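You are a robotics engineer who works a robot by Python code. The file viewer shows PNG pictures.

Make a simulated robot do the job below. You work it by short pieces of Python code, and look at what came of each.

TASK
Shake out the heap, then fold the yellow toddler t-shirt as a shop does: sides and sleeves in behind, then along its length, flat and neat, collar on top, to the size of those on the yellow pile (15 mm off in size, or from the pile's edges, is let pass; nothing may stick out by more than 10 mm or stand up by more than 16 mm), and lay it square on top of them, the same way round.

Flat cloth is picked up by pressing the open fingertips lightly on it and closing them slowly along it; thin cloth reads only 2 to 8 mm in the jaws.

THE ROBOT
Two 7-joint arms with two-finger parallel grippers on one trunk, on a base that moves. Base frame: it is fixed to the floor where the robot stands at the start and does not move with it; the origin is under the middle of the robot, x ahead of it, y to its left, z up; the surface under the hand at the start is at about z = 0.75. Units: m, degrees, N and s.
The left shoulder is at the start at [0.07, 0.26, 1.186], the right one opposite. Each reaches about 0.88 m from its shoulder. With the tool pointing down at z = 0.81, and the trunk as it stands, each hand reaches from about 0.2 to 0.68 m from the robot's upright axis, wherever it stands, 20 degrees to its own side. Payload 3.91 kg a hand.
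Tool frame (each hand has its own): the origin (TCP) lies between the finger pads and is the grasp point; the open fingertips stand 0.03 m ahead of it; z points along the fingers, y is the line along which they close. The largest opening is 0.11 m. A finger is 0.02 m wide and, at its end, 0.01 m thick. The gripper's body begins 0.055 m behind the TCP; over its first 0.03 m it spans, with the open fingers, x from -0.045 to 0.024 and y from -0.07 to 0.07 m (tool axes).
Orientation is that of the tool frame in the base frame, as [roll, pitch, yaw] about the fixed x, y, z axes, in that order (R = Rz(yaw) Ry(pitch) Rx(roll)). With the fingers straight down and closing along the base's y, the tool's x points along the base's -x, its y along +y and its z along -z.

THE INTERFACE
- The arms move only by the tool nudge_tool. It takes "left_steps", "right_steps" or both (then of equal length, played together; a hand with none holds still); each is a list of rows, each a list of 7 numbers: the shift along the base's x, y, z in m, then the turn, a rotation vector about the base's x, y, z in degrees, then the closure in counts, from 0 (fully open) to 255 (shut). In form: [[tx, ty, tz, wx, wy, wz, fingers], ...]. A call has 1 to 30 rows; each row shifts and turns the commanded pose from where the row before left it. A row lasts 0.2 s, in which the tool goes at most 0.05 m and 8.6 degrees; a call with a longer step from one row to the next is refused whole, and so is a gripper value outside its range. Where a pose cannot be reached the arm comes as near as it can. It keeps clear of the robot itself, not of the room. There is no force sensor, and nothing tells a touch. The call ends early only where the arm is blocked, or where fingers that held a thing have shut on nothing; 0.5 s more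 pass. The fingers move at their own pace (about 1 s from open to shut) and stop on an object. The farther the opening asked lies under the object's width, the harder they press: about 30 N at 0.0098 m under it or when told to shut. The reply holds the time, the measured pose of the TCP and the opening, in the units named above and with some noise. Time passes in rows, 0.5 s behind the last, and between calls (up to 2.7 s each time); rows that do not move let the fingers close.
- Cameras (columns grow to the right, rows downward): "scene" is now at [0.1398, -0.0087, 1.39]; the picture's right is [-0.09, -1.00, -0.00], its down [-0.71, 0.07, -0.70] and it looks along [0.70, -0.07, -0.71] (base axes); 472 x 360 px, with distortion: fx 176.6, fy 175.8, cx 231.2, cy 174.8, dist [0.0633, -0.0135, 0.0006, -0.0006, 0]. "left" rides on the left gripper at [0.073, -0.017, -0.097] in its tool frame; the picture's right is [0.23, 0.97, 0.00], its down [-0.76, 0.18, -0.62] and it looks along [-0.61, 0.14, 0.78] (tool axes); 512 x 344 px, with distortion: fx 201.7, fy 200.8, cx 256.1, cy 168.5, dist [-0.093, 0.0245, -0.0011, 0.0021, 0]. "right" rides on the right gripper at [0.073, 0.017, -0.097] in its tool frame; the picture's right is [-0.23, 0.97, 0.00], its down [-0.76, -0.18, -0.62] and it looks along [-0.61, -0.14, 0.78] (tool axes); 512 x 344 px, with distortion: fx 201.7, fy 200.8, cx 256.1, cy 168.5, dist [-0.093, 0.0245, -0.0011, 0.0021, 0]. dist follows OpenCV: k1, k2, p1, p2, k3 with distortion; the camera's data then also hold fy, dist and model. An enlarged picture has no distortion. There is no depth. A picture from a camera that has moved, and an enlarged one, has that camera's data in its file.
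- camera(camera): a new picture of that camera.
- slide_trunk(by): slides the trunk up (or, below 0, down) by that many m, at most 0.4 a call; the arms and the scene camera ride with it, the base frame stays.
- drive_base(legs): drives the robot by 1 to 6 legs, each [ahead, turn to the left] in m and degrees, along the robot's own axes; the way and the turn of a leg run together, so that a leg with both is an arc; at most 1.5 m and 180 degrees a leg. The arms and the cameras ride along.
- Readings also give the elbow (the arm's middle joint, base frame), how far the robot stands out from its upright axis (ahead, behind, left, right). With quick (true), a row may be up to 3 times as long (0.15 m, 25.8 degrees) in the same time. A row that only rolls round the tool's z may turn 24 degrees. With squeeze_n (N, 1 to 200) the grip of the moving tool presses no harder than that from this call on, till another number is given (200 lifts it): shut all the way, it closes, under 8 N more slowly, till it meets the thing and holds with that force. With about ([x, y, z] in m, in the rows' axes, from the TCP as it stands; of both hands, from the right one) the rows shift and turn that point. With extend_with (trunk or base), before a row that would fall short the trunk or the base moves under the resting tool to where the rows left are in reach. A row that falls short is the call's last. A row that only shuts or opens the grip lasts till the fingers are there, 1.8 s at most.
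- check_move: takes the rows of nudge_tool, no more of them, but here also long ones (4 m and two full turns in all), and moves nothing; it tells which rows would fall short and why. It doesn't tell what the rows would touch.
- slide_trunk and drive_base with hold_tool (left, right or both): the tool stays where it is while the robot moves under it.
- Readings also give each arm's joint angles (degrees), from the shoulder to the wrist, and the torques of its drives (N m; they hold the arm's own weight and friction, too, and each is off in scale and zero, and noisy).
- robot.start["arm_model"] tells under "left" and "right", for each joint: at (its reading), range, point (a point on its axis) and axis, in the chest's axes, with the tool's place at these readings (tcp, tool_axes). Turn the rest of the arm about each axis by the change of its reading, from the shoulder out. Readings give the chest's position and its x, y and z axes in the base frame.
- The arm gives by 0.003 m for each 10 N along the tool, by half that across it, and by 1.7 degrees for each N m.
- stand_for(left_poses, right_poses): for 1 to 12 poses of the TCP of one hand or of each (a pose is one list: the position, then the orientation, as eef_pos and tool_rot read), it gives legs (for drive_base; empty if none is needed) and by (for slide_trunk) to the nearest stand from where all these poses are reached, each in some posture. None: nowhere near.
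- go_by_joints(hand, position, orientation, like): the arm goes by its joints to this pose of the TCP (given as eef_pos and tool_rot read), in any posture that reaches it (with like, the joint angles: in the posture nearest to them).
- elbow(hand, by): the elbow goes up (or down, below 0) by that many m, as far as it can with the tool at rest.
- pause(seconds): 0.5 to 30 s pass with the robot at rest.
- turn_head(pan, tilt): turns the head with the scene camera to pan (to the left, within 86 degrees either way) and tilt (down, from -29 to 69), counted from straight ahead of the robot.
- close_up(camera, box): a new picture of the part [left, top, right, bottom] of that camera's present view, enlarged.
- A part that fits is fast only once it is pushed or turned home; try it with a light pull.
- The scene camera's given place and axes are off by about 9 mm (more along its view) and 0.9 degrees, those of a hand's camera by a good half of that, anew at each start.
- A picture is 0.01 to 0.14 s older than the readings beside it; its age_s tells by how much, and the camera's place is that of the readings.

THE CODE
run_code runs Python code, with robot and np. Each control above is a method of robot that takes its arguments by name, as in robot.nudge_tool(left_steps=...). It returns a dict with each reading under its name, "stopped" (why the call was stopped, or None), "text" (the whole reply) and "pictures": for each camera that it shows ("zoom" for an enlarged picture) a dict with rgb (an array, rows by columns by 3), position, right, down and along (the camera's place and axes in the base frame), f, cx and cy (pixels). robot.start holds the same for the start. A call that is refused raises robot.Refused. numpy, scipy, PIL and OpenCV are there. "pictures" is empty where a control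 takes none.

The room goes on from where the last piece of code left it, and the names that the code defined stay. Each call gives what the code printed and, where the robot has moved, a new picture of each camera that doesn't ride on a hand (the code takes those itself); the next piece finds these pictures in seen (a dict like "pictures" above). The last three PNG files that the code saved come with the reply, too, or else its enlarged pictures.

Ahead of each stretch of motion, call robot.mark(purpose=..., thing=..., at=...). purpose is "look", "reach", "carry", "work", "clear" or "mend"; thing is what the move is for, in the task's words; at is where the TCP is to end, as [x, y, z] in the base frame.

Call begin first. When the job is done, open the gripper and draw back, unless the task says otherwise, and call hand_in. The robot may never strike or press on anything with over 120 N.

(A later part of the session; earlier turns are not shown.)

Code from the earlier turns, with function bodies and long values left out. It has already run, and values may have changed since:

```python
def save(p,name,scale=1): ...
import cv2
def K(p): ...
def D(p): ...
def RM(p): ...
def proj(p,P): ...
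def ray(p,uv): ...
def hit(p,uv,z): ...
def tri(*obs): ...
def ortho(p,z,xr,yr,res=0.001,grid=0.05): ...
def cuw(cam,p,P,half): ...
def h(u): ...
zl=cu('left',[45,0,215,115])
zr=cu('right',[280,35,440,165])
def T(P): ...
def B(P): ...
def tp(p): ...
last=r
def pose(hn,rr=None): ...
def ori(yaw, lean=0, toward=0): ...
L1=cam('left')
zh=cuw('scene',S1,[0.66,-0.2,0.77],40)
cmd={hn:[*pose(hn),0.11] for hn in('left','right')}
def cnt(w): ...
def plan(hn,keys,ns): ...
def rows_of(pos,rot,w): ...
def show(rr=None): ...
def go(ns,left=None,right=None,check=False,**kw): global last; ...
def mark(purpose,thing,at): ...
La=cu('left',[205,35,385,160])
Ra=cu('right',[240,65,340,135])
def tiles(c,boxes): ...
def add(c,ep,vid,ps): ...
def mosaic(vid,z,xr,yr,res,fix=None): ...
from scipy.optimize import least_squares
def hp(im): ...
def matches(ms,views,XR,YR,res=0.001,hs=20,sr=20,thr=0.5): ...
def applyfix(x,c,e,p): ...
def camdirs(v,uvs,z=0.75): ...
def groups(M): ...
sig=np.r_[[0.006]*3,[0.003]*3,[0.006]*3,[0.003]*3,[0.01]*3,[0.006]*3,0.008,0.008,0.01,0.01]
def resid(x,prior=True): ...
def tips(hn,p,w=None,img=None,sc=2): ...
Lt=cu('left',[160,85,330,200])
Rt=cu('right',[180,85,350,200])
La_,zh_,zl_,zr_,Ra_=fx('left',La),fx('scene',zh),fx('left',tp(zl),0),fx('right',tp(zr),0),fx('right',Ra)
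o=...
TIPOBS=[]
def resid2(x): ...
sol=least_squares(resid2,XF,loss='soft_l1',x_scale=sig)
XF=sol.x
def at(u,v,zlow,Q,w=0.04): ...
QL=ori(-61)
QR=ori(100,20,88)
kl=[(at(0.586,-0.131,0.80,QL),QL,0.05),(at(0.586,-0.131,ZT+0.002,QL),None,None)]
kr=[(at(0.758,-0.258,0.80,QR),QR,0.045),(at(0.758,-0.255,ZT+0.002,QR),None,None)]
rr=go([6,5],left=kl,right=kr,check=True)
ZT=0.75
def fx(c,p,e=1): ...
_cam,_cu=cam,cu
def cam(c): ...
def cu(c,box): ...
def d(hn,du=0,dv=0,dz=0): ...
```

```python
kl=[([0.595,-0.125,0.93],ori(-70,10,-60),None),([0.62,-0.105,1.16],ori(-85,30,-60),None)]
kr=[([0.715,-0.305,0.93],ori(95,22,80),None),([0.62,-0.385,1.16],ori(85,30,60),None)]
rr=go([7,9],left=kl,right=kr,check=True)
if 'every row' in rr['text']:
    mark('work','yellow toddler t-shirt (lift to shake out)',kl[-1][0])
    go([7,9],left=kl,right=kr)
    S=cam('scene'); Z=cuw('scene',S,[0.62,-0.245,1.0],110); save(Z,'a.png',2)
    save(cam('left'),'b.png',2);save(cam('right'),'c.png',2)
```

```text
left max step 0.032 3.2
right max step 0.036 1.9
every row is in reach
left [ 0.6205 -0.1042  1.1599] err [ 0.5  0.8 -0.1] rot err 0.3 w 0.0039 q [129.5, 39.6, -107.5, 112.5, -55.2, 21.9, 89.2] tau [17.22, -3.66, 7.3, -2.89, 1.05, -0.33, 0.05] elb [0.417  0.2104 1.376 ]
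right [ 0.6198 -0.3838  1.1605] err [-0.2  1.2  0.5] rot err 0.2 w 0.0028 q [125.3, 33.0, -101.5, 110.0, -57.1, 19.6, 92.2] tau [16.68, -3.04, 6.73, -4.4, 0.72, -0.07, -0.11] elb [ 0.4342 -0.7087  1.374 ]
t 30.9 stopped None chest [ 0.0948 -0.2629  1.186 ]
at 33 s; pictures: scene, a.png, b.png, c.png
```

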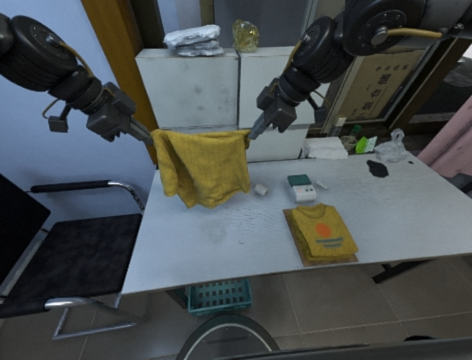

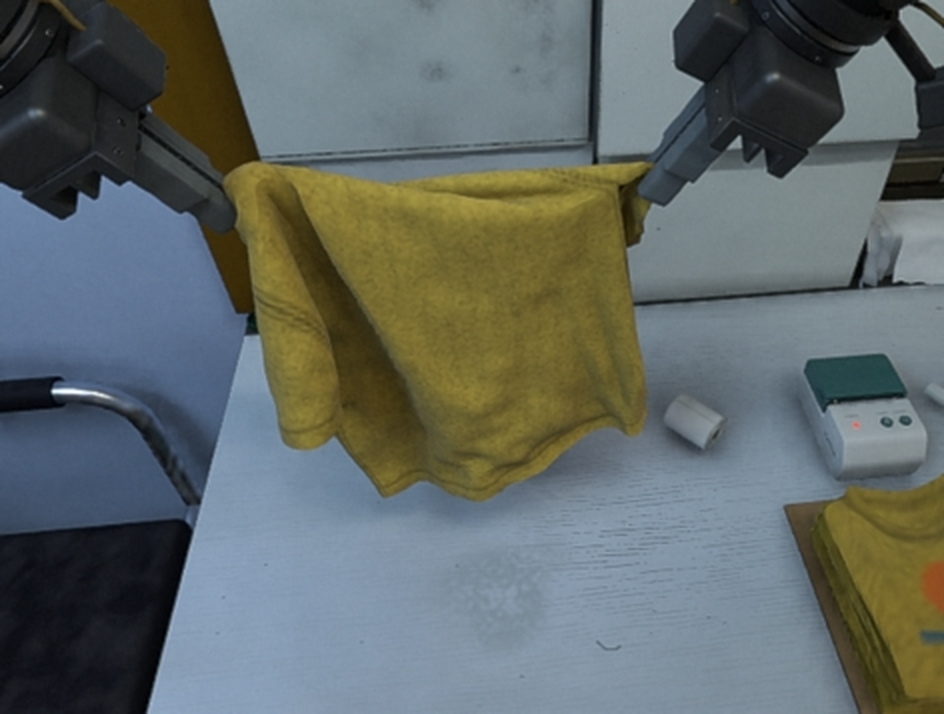

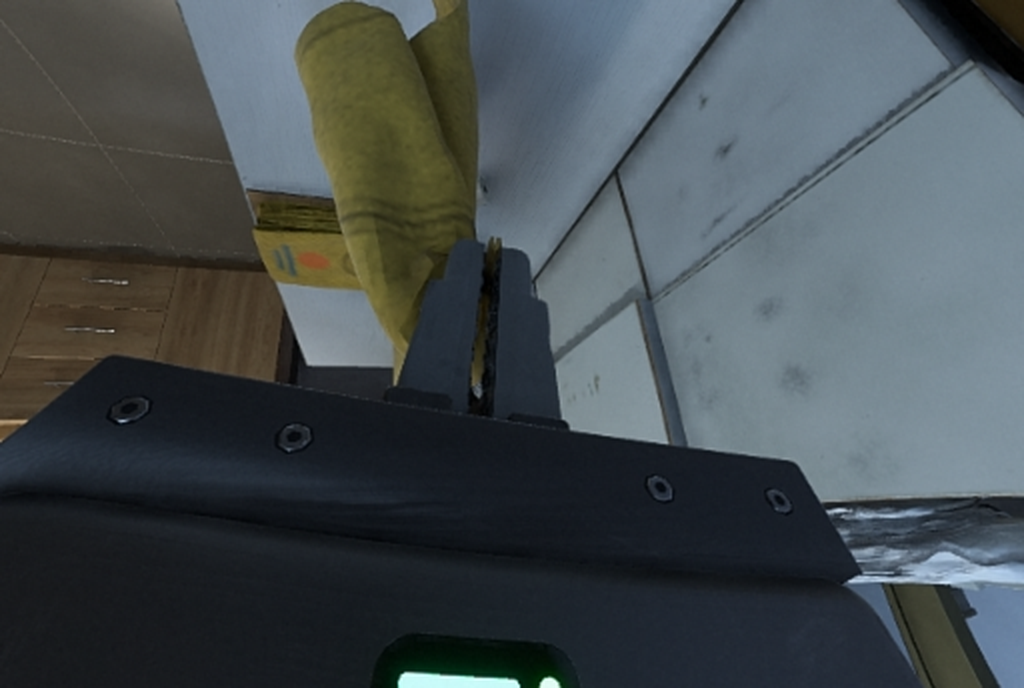

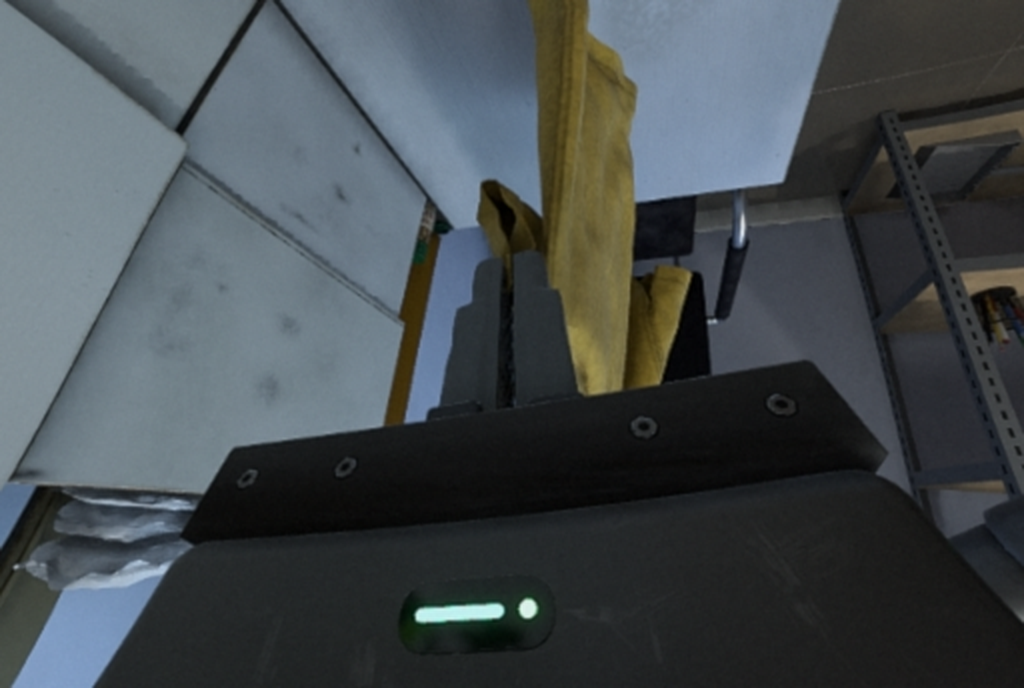

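```python
Za=cu('scene',[135,112,215,173]);Zb=cu('scene',[190,112,270,173]);Zc=cu('scene',[140,140,260,231])
save(Za,'a.png',2);save(Zb,'b.png',2);save(Zc,'c.png',2)
```

```text
at 33 s; pictures: a.png, b.png, c.png
```

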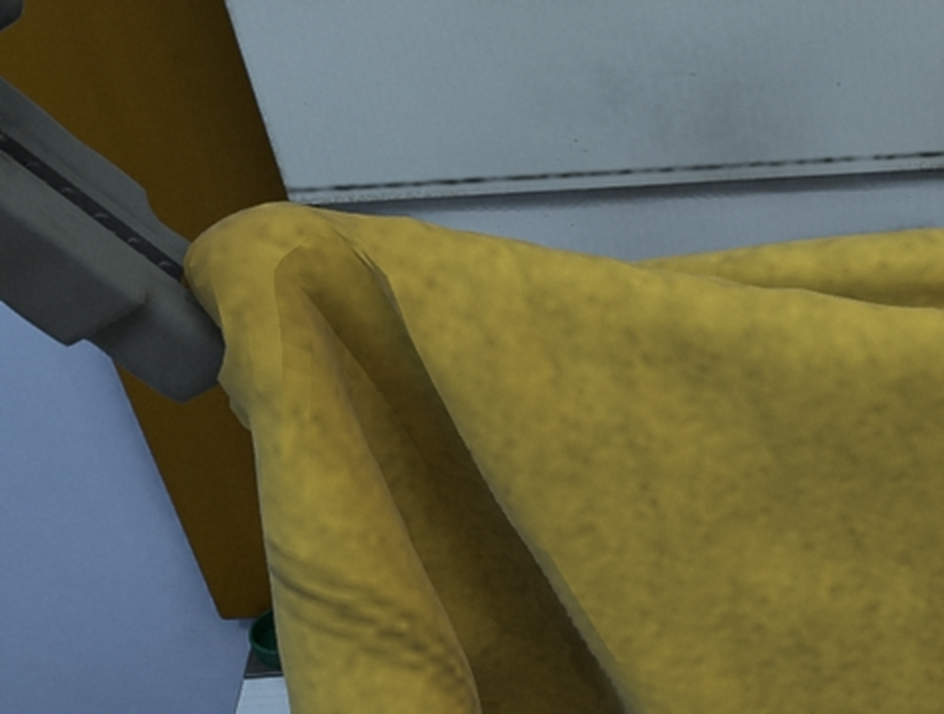

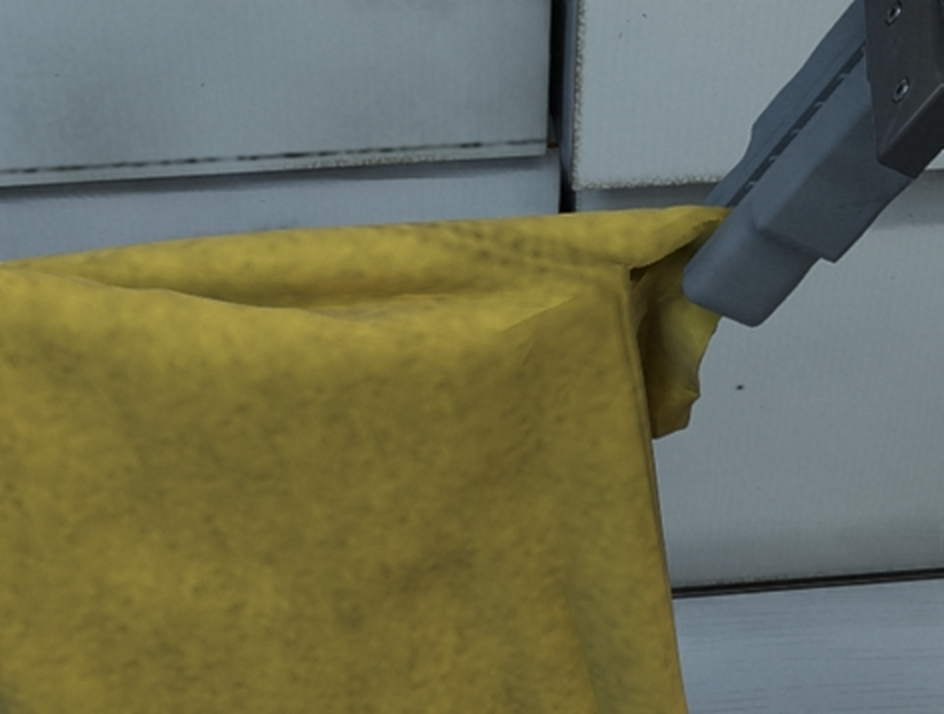

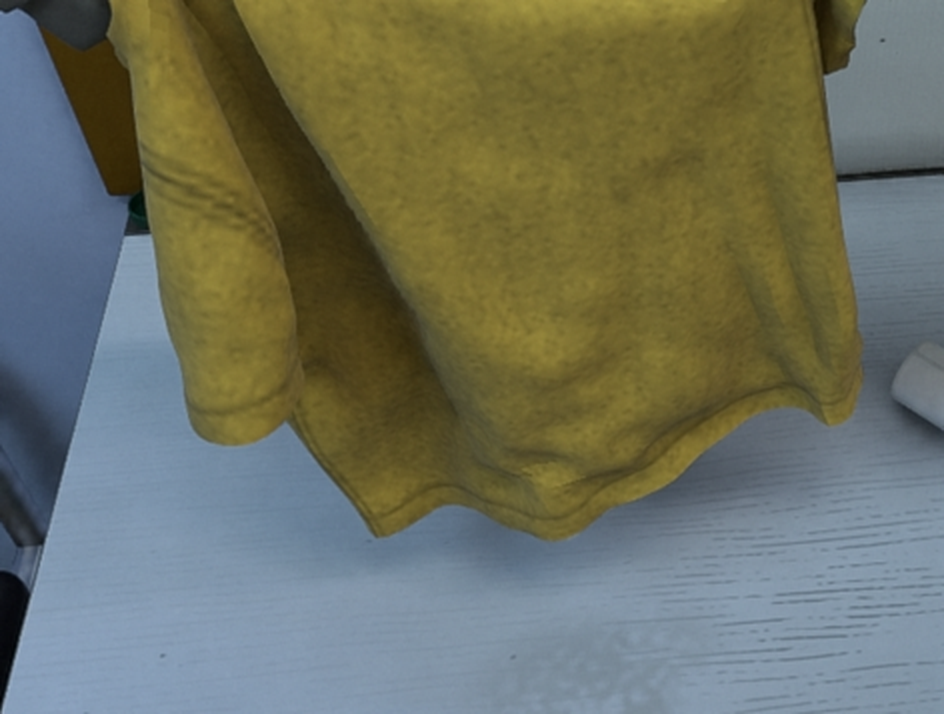

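```python
def shake(seq):
    global last
    rows=[[*map(float,B(s_)),0,0,0,255] for s_ in seq]
    last=robot.nudge_tool(left_steps=rows,right_steps=rows,quick=True)
    for hn in cmd: cmd[hn][0]=cmd[hn][0]+np.sum(seq,0)
    show()
seq=[(0,0,0.05),(0.05,0,0.07),(0,0,0),(-0.08,0,-0.09),(0,0,0),(0.08,0,0.09),(0,0,0),(-0.08,0,-0.09),(0,0,0)]
mark('work','yellow toddler t-shirt (shake out)',d('left',-0.03,0,0.03))
shake(seq)
S=cam('scene'); Z=cuw('scene',S,[0.59,-0.245,1.03],100); save(Z,'a.png',2)
kl=[([0.47,-0.30,1.16],ori(-50,15,-45),None),([0.455,-0.335,1.09],ori(-45,10,-45),None),([0.46,-0.20,0.90],ori(-40,5,-45),None),([0.485,-0.05,0.80],ori(-35,0,0),None)]
kr=[([0.70,-0.42,1.16],ori(100,25,75),None),([0.705,-0.41,1.09],ori(105,25,80),None),([0.715,-0.26,0.90],ori(105,30,70),None),([0.735,-0.12,0.80],ori(100,38,60),None)]
rr=go([7,3,7,7],left=kl,right=kr,check=True)
```

```text
left [ 0.5904 -0.1044  1.1894] err [ 0.4  0.6 -0.6] rot err 0.2 w 0.0039 q [130.9, 41.5, -100.5, 116.4, -60.5, 24.1, 93.1] tau [16.98, -4.24, 7.23, -3.59, 1.11, -0.36, 0.07] elb [0.4052 0.22   1.381 ]
right [ 0.5902 -0.3839  1.1903] err [0.2 1.1 0.3] rot err 0.2 w 0.0028 q [125.1, 34.4, -92.3, 113.6, -64.4, 21.4, 95.8] tau [15.79, -3.56, 6.51, -4.89, 0.69, -0.23, -0.1] elb [ 0.4281 -0.717   1.375 ]
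t 36.2 stopped None chest [ 0.095  -0.263   1.1866]
left max step 0.041 6.3
right max step 0.038 2.6
left hand would fall short: row 14 (row 14: joint 5, 7 at its end (1 is at the shoulder); short by 0.037 m and 1.0 degrees; another posture of the arm reaches the last pose; with extend_with the robot looks for a place from which the rows are in reach)
at 38 s; pictures: scene, a.png
```

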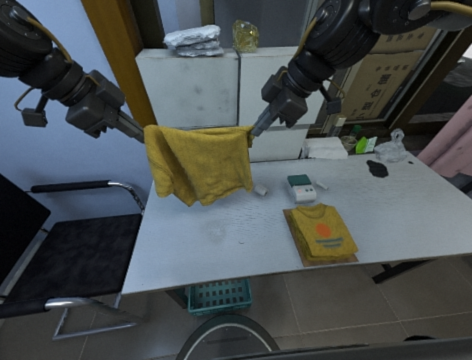

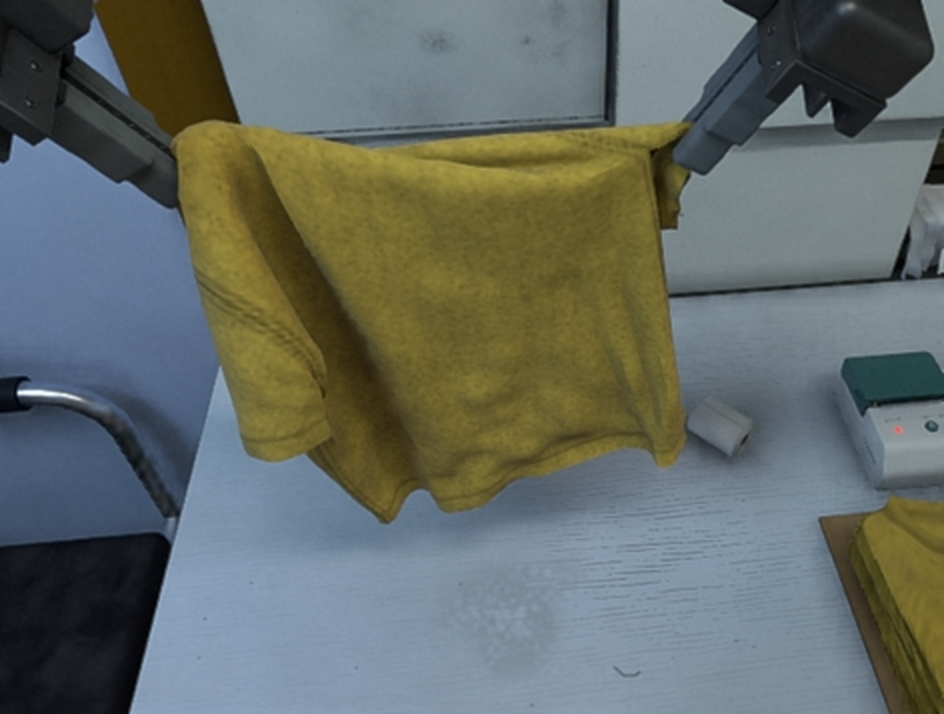

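```python
def hitu(p,uv,u):
    dd=ray(p,uv); t=(u-p['position'][0])/dd[:,0]; return p['position']+dd*t[:,None]
for nm,uv in(('hemL',(388,522)),('hemR',(670,465)),('armpitR',(650,152)),('armpitL',(325,385)),('cuffL',(250,455)),('cuffL2',(332,438))): print(nm,hitu(Z,h(uv),0.60),hitu(Z,h(uv),0.56))
def tip(hn): return cmd[hn][0]+cmd[hn][1].apply([0,0,0.025])
print(tip('left'),tip('right'),np.linalg.norm(tip('left')-tip('right')))
def tk(P,Q,w=None): return (np.array(P,float)-Q.apply([0,0,0.025]),Q,w)
kl=[tk([0.485,-0.29,1.13],ori(-70,15,-55)),tk([0.465,-0.335,1.05],ori(-70,10,-55)),tk([0.47,-0.20,0.87],ori(-65,5,-45)),tk([0.495,-0.05,0.775],ori(-55,0,0))]
kr=[tk([0.69,-0.405,1.13],ori(100,25,75)),tk([0.695,-0.395,1.05],ori(105,25,80)),tk([0.70,-0.26,0.87],ori(105,28,70)),tk([0.725,-0.11,0.775],ori(100,35,60))]
rr=go([7,3,7,7],left=kl,right=kr,check=True)
```

```text
hemL [[ 0.6    -0.1662  0.8463]] [[ 0.56   -0.1781  0.9066]]
hemR [[ 0.6    -0.385   0.8904]] [[ 0.56   -0.3732  0.946 ]]
armpitR [[ 0.6    -0.3516  1.1659]] [[ 0.56   -0.3434  1.1916]]
armpitL [[ 0.6    -0.1523  1.0074]] [[ 0.56   -0.1657  1.0503]]
cuffL [[ 0.6    -0.0878  0.9426]] [[ 0.56   -0.1082  0.9925]]
cuffL2 [[ 0.6    -0.1456  0.954 ]] [[ 0.56   -0.1597  1.0026]]
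[ 0.5962 -0.1158  1.1683] [ 0.5962 -0.3742  1.1683] 0.25834936490538896
left max step 0.038 3.5
right max step 0.035 2.6
every row is in reach
at 40 s; pictures: scene
```

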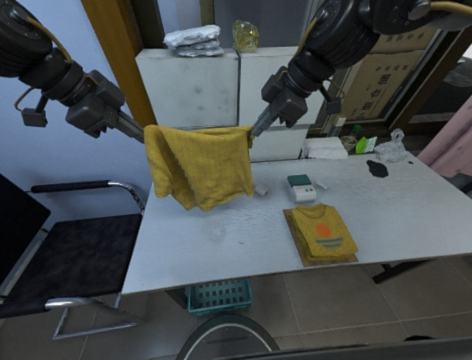

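```python
kl=[tk([0.48,-0.29,1.12],ori(-70,15,-55)),tk([0.46,-0.315,1.055],ori(-70,10,-55)),tk([0.47,-0.19,0.87],ori(-65,5,-45)),tk([0.495,-0.035,0.775],ori(-55,0,0))]
kr=[tk([0.695,-0.385,1.12],ori(100,25,75)),tk([0.70,-0.37,1.045],ori(105,25,80)),tk([0.71,-0.245,0.87],ori(105,28,70)),tk([0.735,-0.095,0.78],ori(100,35,60))]
rr=go([7,3,7,7],left=kl,right=kr,check=True)
if 'every row' in rr['text']:
    mark('work','yellow toddler t-shirt (spread on the table)',kl[-1][0])
    go([7,3,7,7],left=kl,right=kr)
    S=cam('scene'); Z=cuw('scene',S,[0.6,-0.21,0.76],85); save(Z,'a.png',2)
    save(cam('left'),'b.png',2);save(cam('right'),'c.png',2)
```

```text
left max step 0.039 3.5
right max step 0.033 2.6
every row is in reach
left [ 0.4948 -0.0339  0.7992] err [-0.2  1.1 -0.8] rot err 0.1 w 0.0039 q [93.3, 31.2, -125.8, 123.1, -59.2, -15.4, 122.6] tau [18.88, -0.41, 5.08, 2.1, 0.19, 0.02, 0.07] elb [0.5079 0.1651 1.187 ]
right [ 0.7275 -0.107   0.8004] err [-0.4  0.5 -0.1] rot err 0.2 w 0.0028 q [78.2, -13.6, -111.2, 46.4, -33.6, 1.9, 53.9] tau [21.12, -3.63, 5.25, -1.26, 1.32, -0.05, -0.04] elb [ 0.5135 -0.4126  1.101 ]
t 45.1 stopped None chest [ 0.0947 -0.2631  1.1857]
at 45 s; pictures: scene, a.png, b.png, c.png
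```

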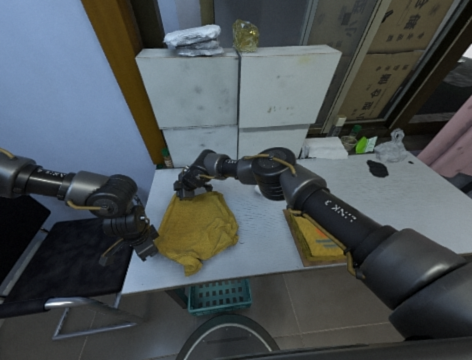

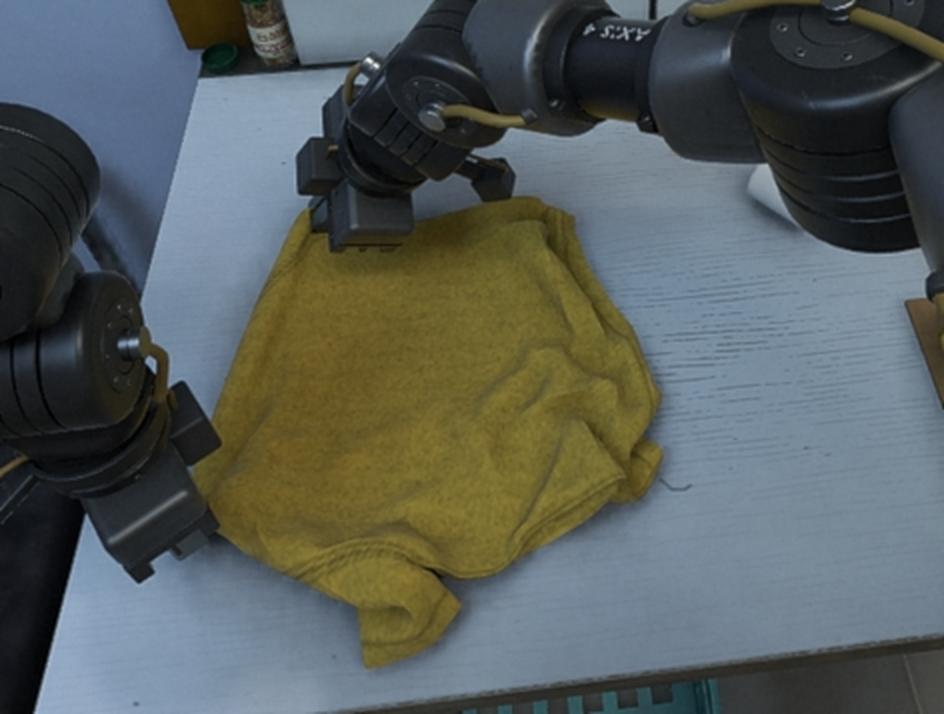

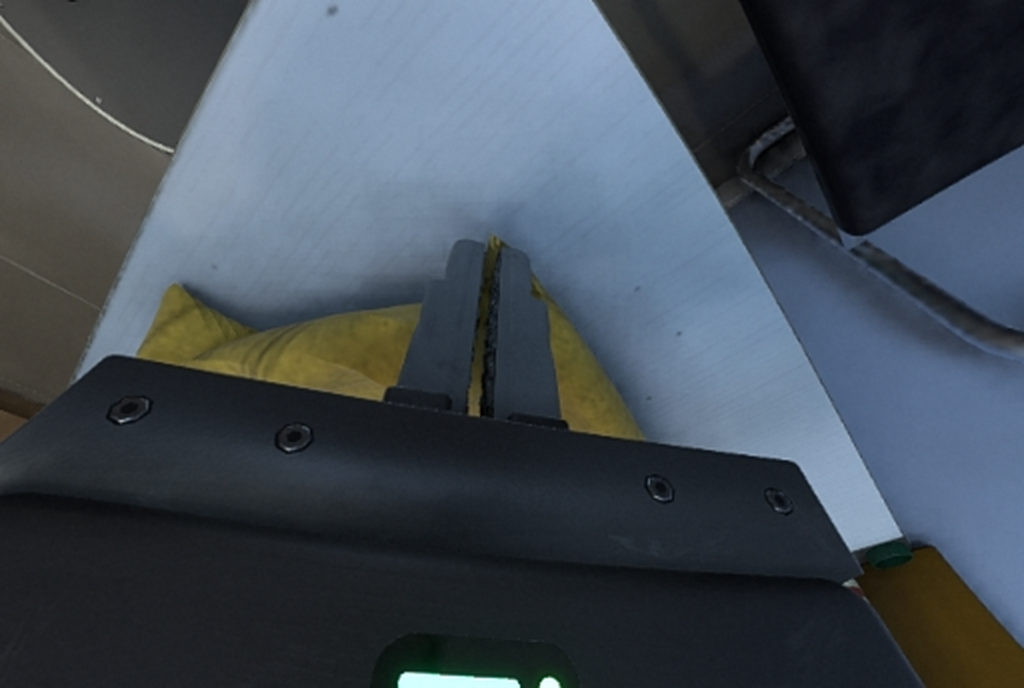

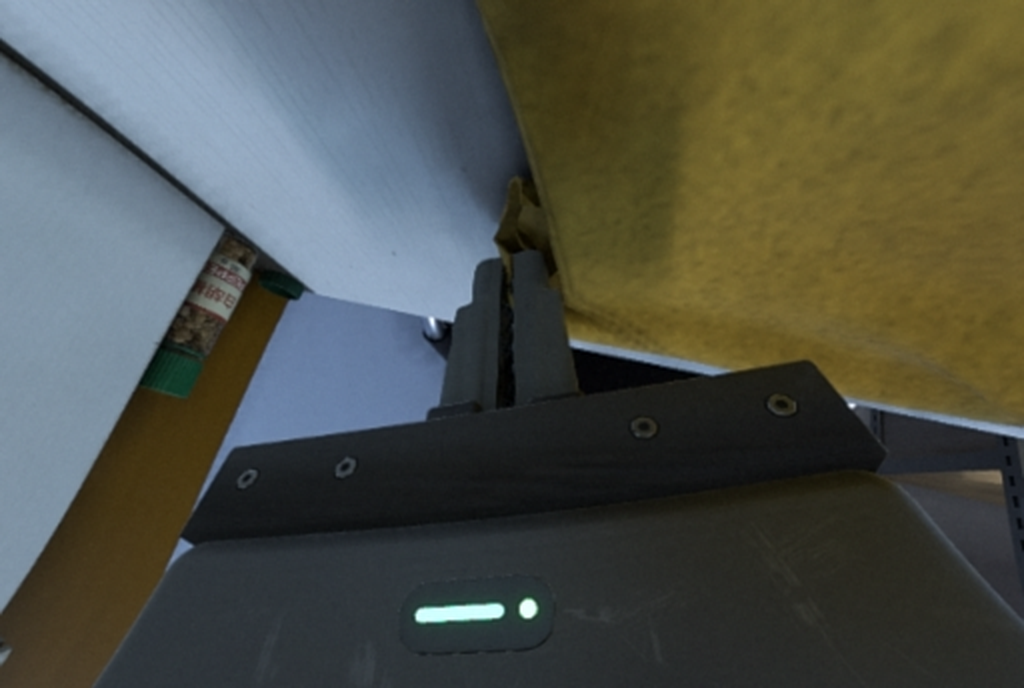

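```python
save(ortho(Z,0.76,(0.38,0.82),(-0.42,0.06),0.0006,0.02),'a.png')
Za=cuw('scene',S,[0.71,-0.28,0.76],40);Zb=cuw('scene',S,[0.53,-0.28,0.76],40)
save(Za,'b.png',2);save(Zb,'c.png',2)
```

```text
at 45 s; pictures: a.png, b.png, c.png
```

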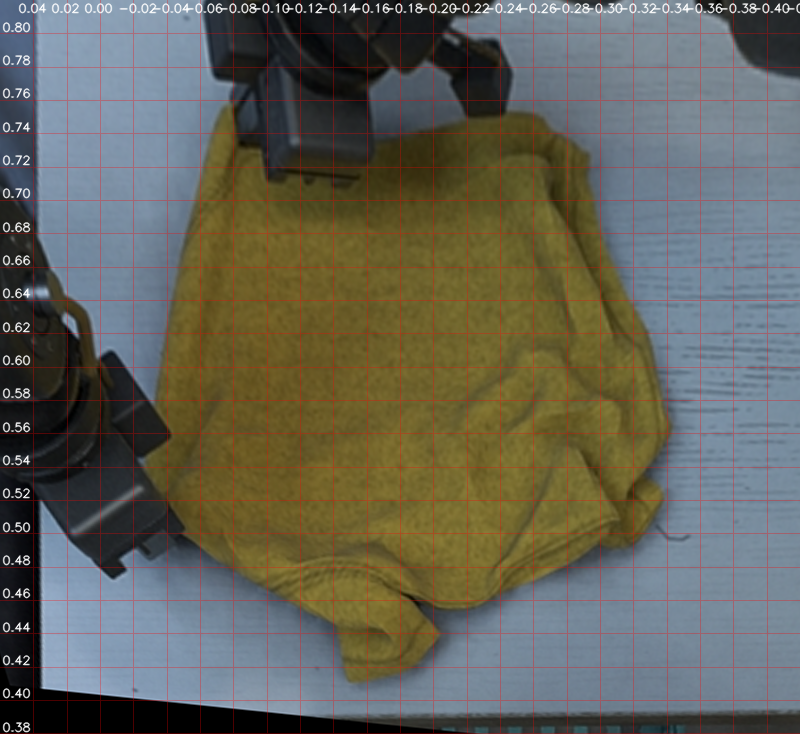

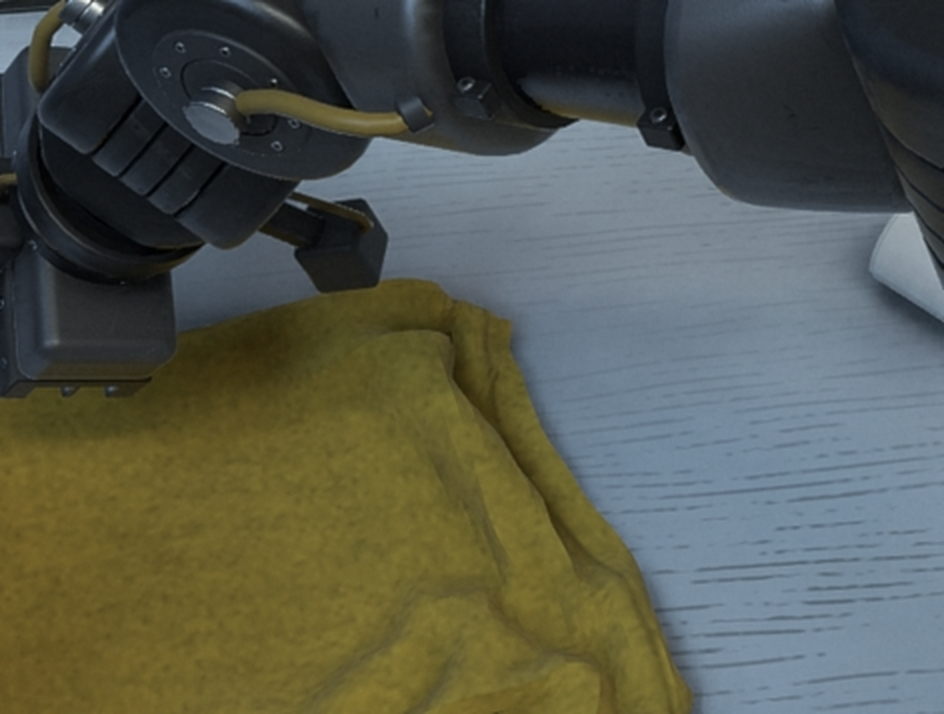

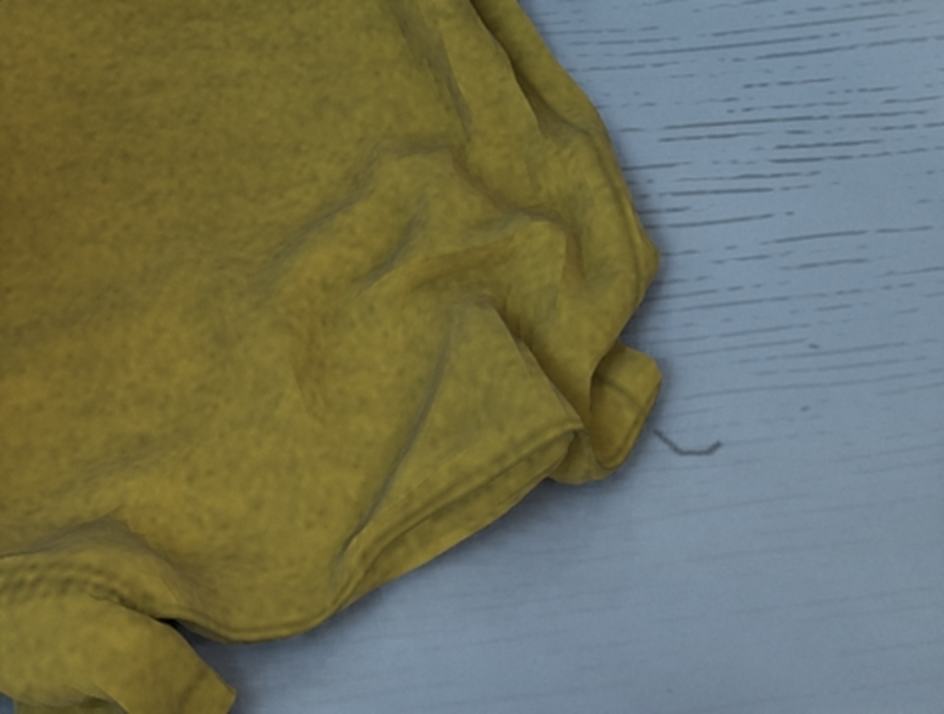

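```python
kl=[(d('left',0,0,0.002),None,0.03),(d('left',0.01,0.005,0.07),ori(-62),0.04),tk([0.62,-0.06,0.92],ori(-90,10,-20),0.045),tk([0.715,-0.25,0.86],ori(-115,15,-70),0.045)]
kr=[(d('right',0,0,0.002),None,0.03),(d('right',-0.015,-0.035,0.07),ori(100,32,62),0.04),tk([0.62,-0.34,0.92],ori(110,15,80),0.045),tk([0.505,-0.335,0.86],ori(120,10,120),0.045)]
rr=go([2,3,7,7],left=kl,right=kr,check=True)
if 'every row' in rr['text']:
    mark('reach','yellow toddler t-shirt (hem corners)',kl[-1][0])
    go([2,3,7,7],left=kl,right=kr)
    L=cam('left');R=cam('right');S=cam('scene')
    save(L,'b.png',2);save(R,'c.png',2)
```

```text
left max step 0.040 4.5
right max step 0.041 3.1
every row is in reach
left [ 0.7125 -0.2437  0.8835] err [-0.3  0.2 -0.6] rot err 0.1 w 0.0446 q [98.6, 4.6, -119.9, 73.2, -48.6, 15.6, 50.3] tau [25.81, -0.23, 6.77, -2.3, 0.68, -0.14, 0.12] elb [ 0.5458 -0.0063  1.227 ]
right [ 0.5063 -0.338   0.8842] err [-0.9  0.8 -0.4] rot err 0.3 w 0.0444 q [97.8, 15.0, -110.0, 116.5, -61.3, 2.1, 69.3] tau [17.88, -1.39, 6.56, -0.64, 0.32, 0.23, -0.11] elb [ 0.5302 -0.6003  1.226 ]
t 50.1 stopped None chest [ 0.0946 -0.2631  1.1854]
at 50 s; pictures: scene, b.png, c.png
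```

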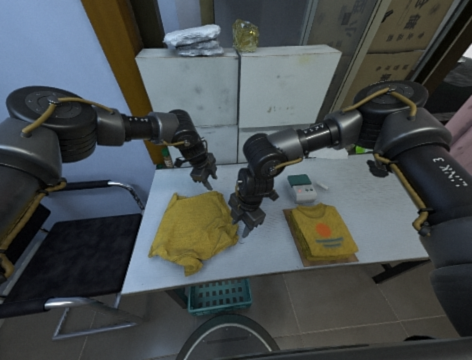

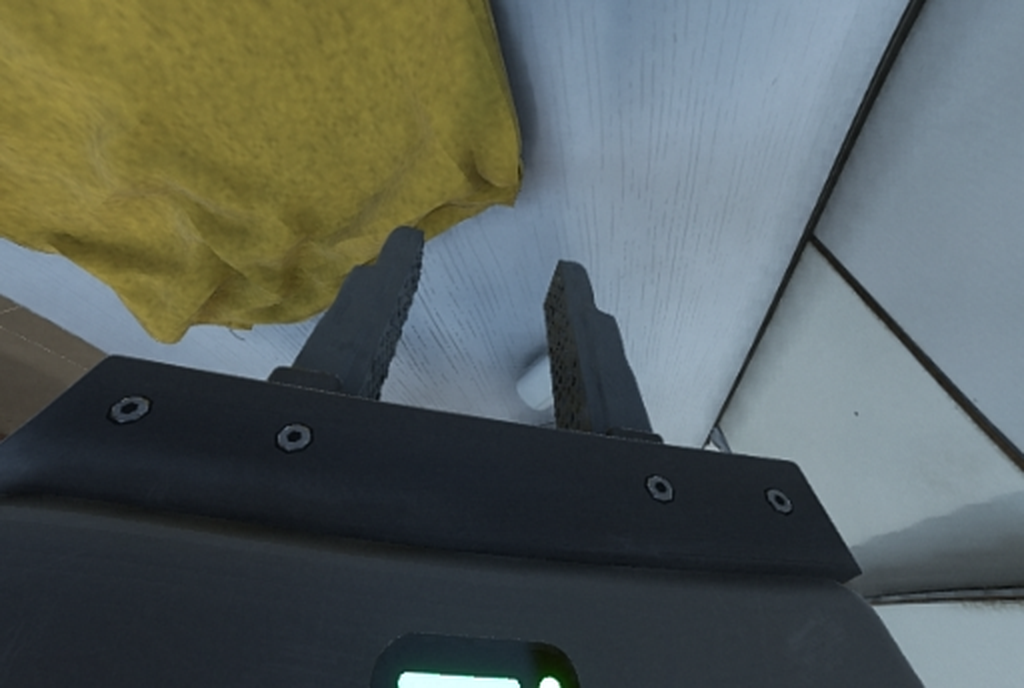

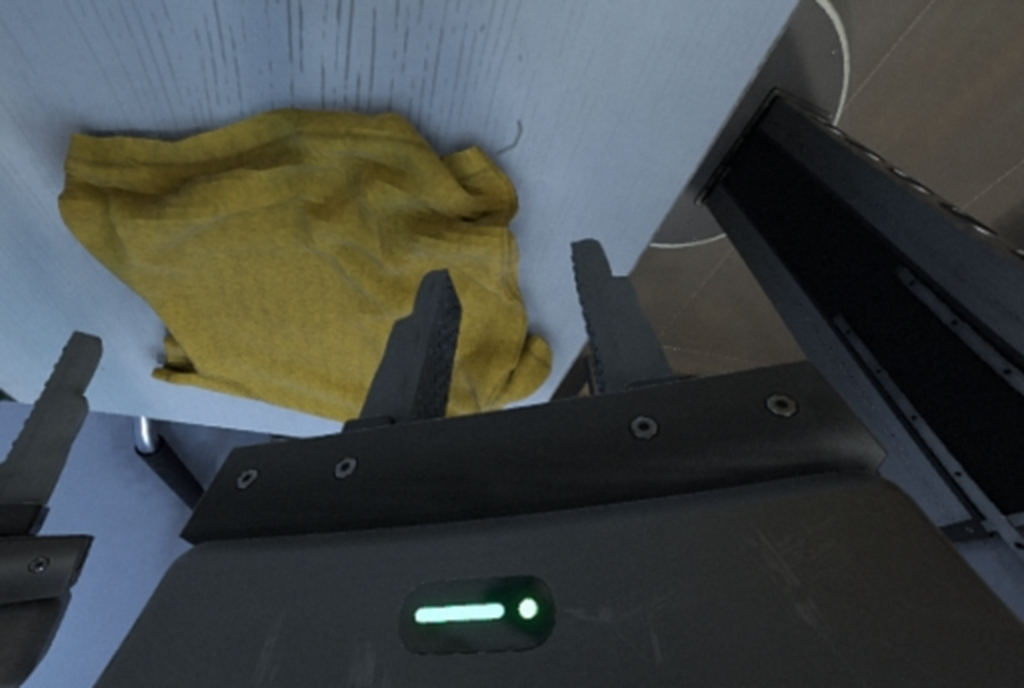

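```python
Ra=cu('right',[195,55,285,135]);La=cu('left',[195,55,285,125]);Rb=cu('right',[15,50,115,130])
save(Ra,'a.png',2);save(La,'b.png',2);save(Rb,'c.png',2)
```

```text
at 50 s; pictures: a.png, b.png, c.png
```

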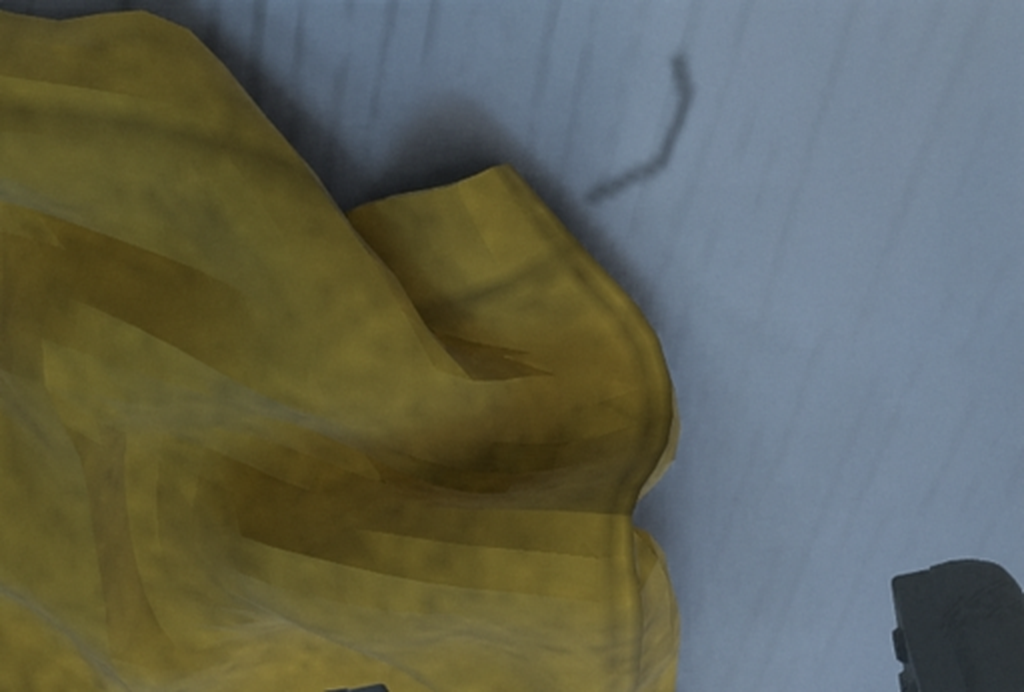

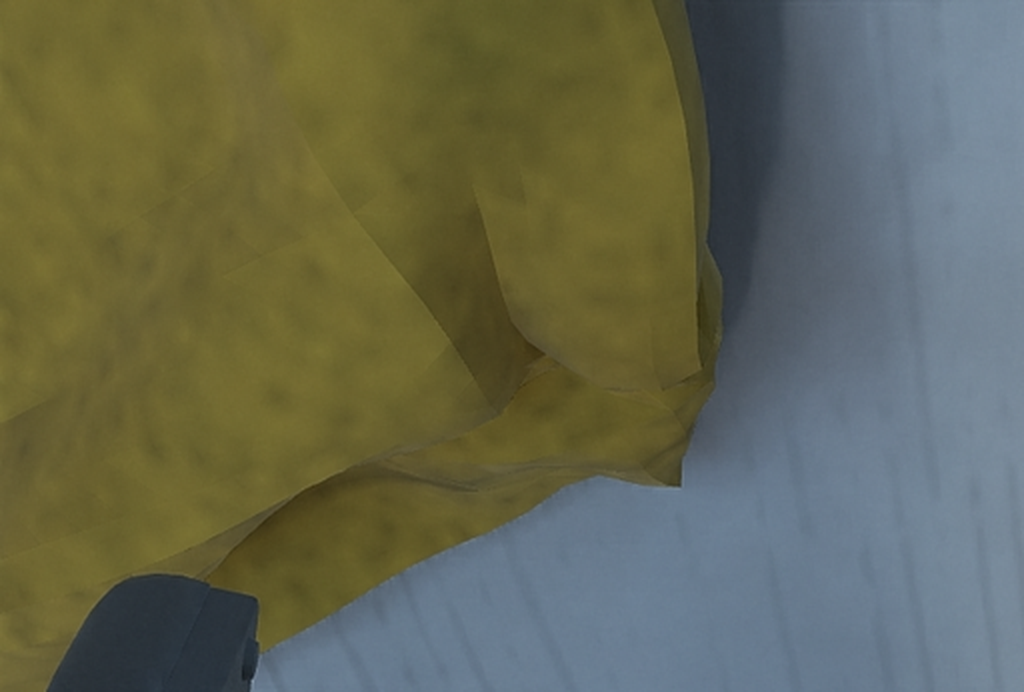

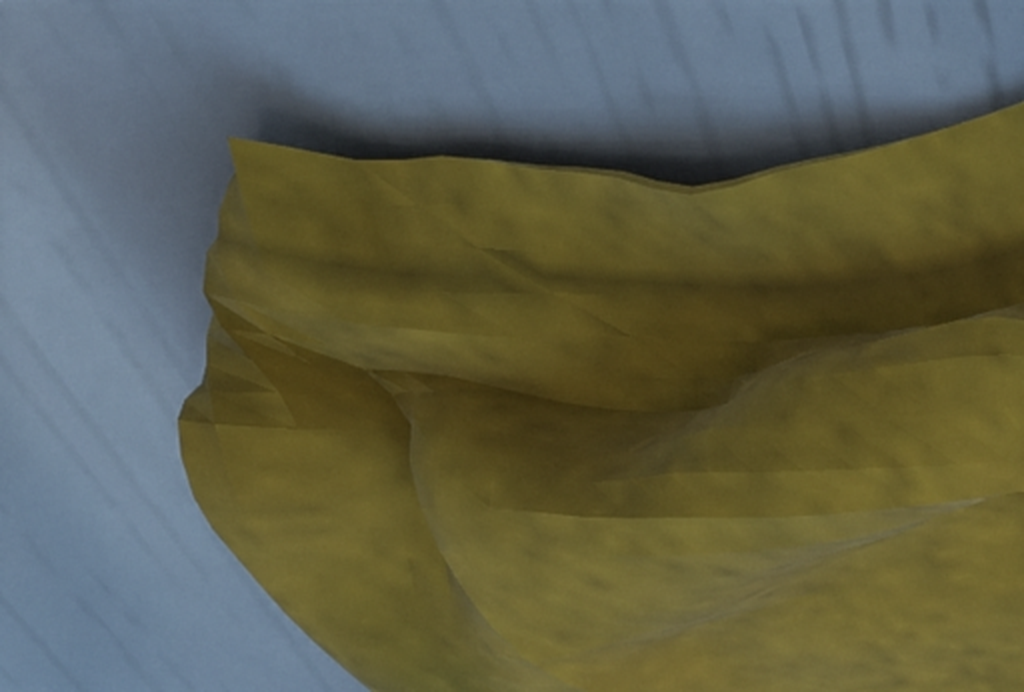

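```python
print('near',tri((Ra,h((503,165))),(Zb,h((662,377)))))
print('near seam bend',tri((Ra,h((660,350))),(Zb,h((618,465)))))
print('near kink',tri((Ra,h((632,515))),(Zb,h((583,428)))))
print('far',tri((Rb,h((230,138))),(La,h((681,487))),(Za,h((511,320)))))
print('far2',tri((Rb,h((180,420))),(La,h((700,372)))))
o=np.hstack([ortho(Ra,0.758,(0.46,0.58),(-0.38,-0.26),0.00025,0.01),ortho(Rb,0.758,(0.66,0.78),(-0.33,-0.21),0.00025,0.01)]);save(o,'a.png')
```

```text
near (array([ 0.5224, -0.3392,  0.7567]), array([0.0006, 0.0006]))
near seam bend (array([ 0.4957, -0.3215,  0.7574]), array([0.0002, 0.0002]))
near kink (array([ 0.4974, -0.3106,  0.7827]), array([0.0003, 0.0003]))
far (array([ 0.7288, -0.2942,  0.7589]), array([0.0013, 0.0013, 0.0001]))
far2 (array([ 0.733 , -0.2666,  0.7803]), array([0.0014, 0.0014]))
at 50 s; pictures: a.png
```

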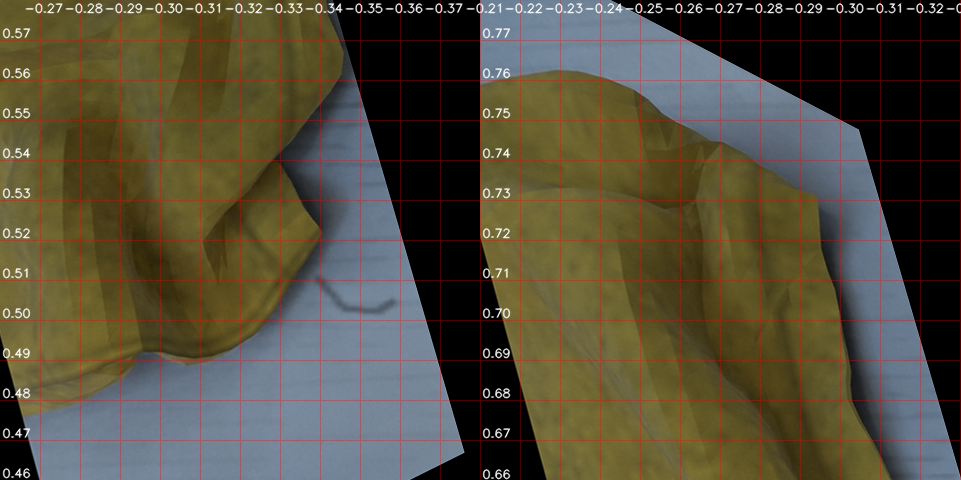

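```python
QL=ori(-102,12,-95);QR=ori(148,5,148)
pl=(0.733,-0.283);pr=(0.511,-0.332)
kl=[(at(*pl,0.79,QL),QL,0.04),(at(*pl,ZT+0.0015,QL),None,None),(at(*pl,ZT+0.0002,QL),None,0.0)]
kr=[(at(*pr,0.79,QR),QR,0.034),(at(*pr,ZT+0.0015,QR),None,None),(at(*pr,ZT+0.0002,QR),None,0.0)]
rr=go([5,4,9],left=kl,right=kr,check=True)
if 'every row' in rr['text']:
    mark('reach','yellow toddler t-shirt (hem corners)',kl[-1][0])
    go([5,4,9],left=kl,right=kr)
    save(cu('left',[160,70,330,200]),'a.png',2);save(cu('right',[170,70,340,200]),'b.png',2)
```

```text
left max step 0.018 3.7
right max step 0.016 7.1
every row is in reach
left [ 0.7327 -0.2768  0.7848] err [-0.8 -0.   2.5] rot err 0.3 w 0.0048 q [83.7, -12.1, -128.8, 35.5, -49.5, 32.5, 50.7] tau [23.45, -1.0, 2.83, -2.77, 0.51, -0.39, -0.09] elb [ 0.5278 -0.1129  1.127 ]
right [ 0.5129 -0.3323  0.7839] err [-0.3  1.1  2.9] rot err 0.4 w 0.0023 q [89.2, 7.0, -119.9, 104.2, -57.6, -4.1, 36.3] tau [14.88, -2.17, 3.47, 0.83, -0.34, 0.63, -0.06] elb [ 0.5389 -0.549   1.165 ]
t 60.1 stopped None chest [ 0.0933 -0.263   1.1865]
at 60 s; pictures: scene, a.png, b.png
```

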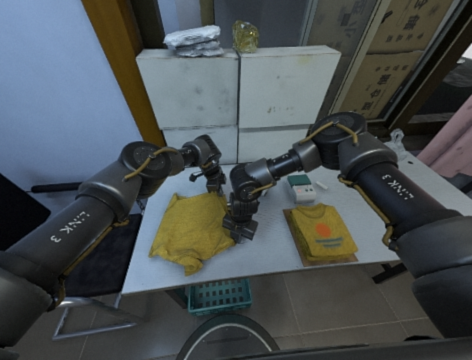

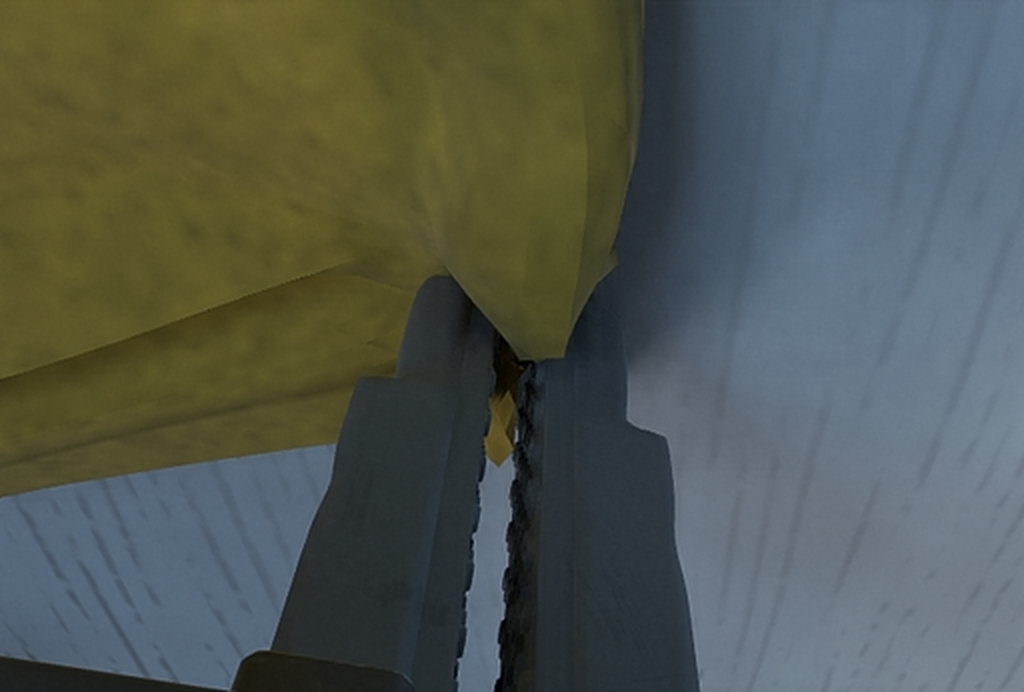

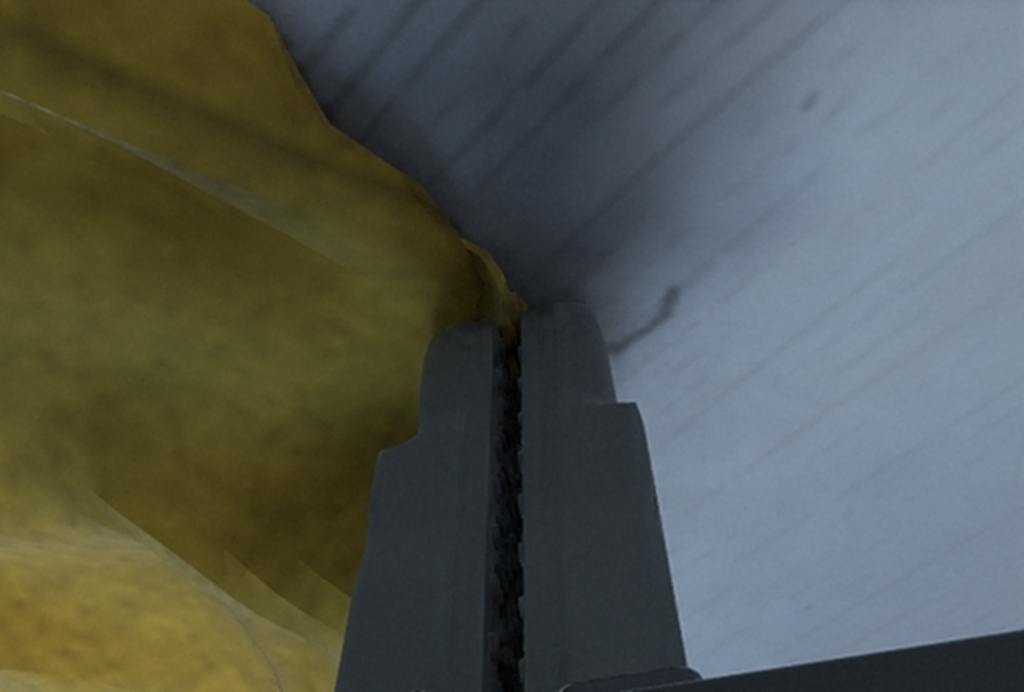

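```python
kl=[tk([0.72,-0.24,0.90],ori(-90,12,-70)),tk([0.665,-0.155,1.06],ori(-60,18,-35)),tk([0.56,-0.115,1.19],ori(-25,30,-15))]
kr=[tk([0.50,-0.29,0.90],ori(148,8,100)),tk([0.495,-0.315,1.06],ori(160,18,50)),tk([0.56,-0.35,1.19],ori(172,30,15))]
rr=go([5,6,6],left=kl,right=kr,check=True)
if 'every row' in rr['text']:
    mark('work','yellow toddler t-shirt (lift by the hem to shake out)',kl[-1][0])
    go([5,6,6],left=kl,right=kr)
    S=cam('scene'); Z=cuw('scene',S,[0.56,-0.235,1.05],110); save(Z,'a.png',2)
    save(cam('left'),'b.png',2);save(cam('right'),'c.png',2)
```

```text
left max step 0.036 7.0
right max step 0.036 4.5
every row is in reach
left [ 0.5481 -0.111   1.2116] err [ 0.2  0.8 -0.1] rot err 0.2 w 0.0021 q [144.5, 30.5, -102.5, 129.1, -69.2, 16.1, 168.1] tau [13.52, -3.8, 5.58, -5.07, 0.08, -0.42, 0.16] elb [0.3749 0.1584 1.461 ]
right [ 0.5473 -0.353   1.2118] err [-0.6  0.3  0.1] rot err 0.2 w 0.0023 q [142.1, 19.0, -99.3, 123.2, -68.7, 15.1, 26.0] tau [12.02, -1.49, 4.62, -5.76, -0.25, -0.53, -0.15] elb [ 0.3891 -0.6221  1.474 ]
t 64.0 stopped None chest [ 0.0949 -0.2632  1.1869]
at 66 s; pictures: scene, a.png, b.png, c.png
```

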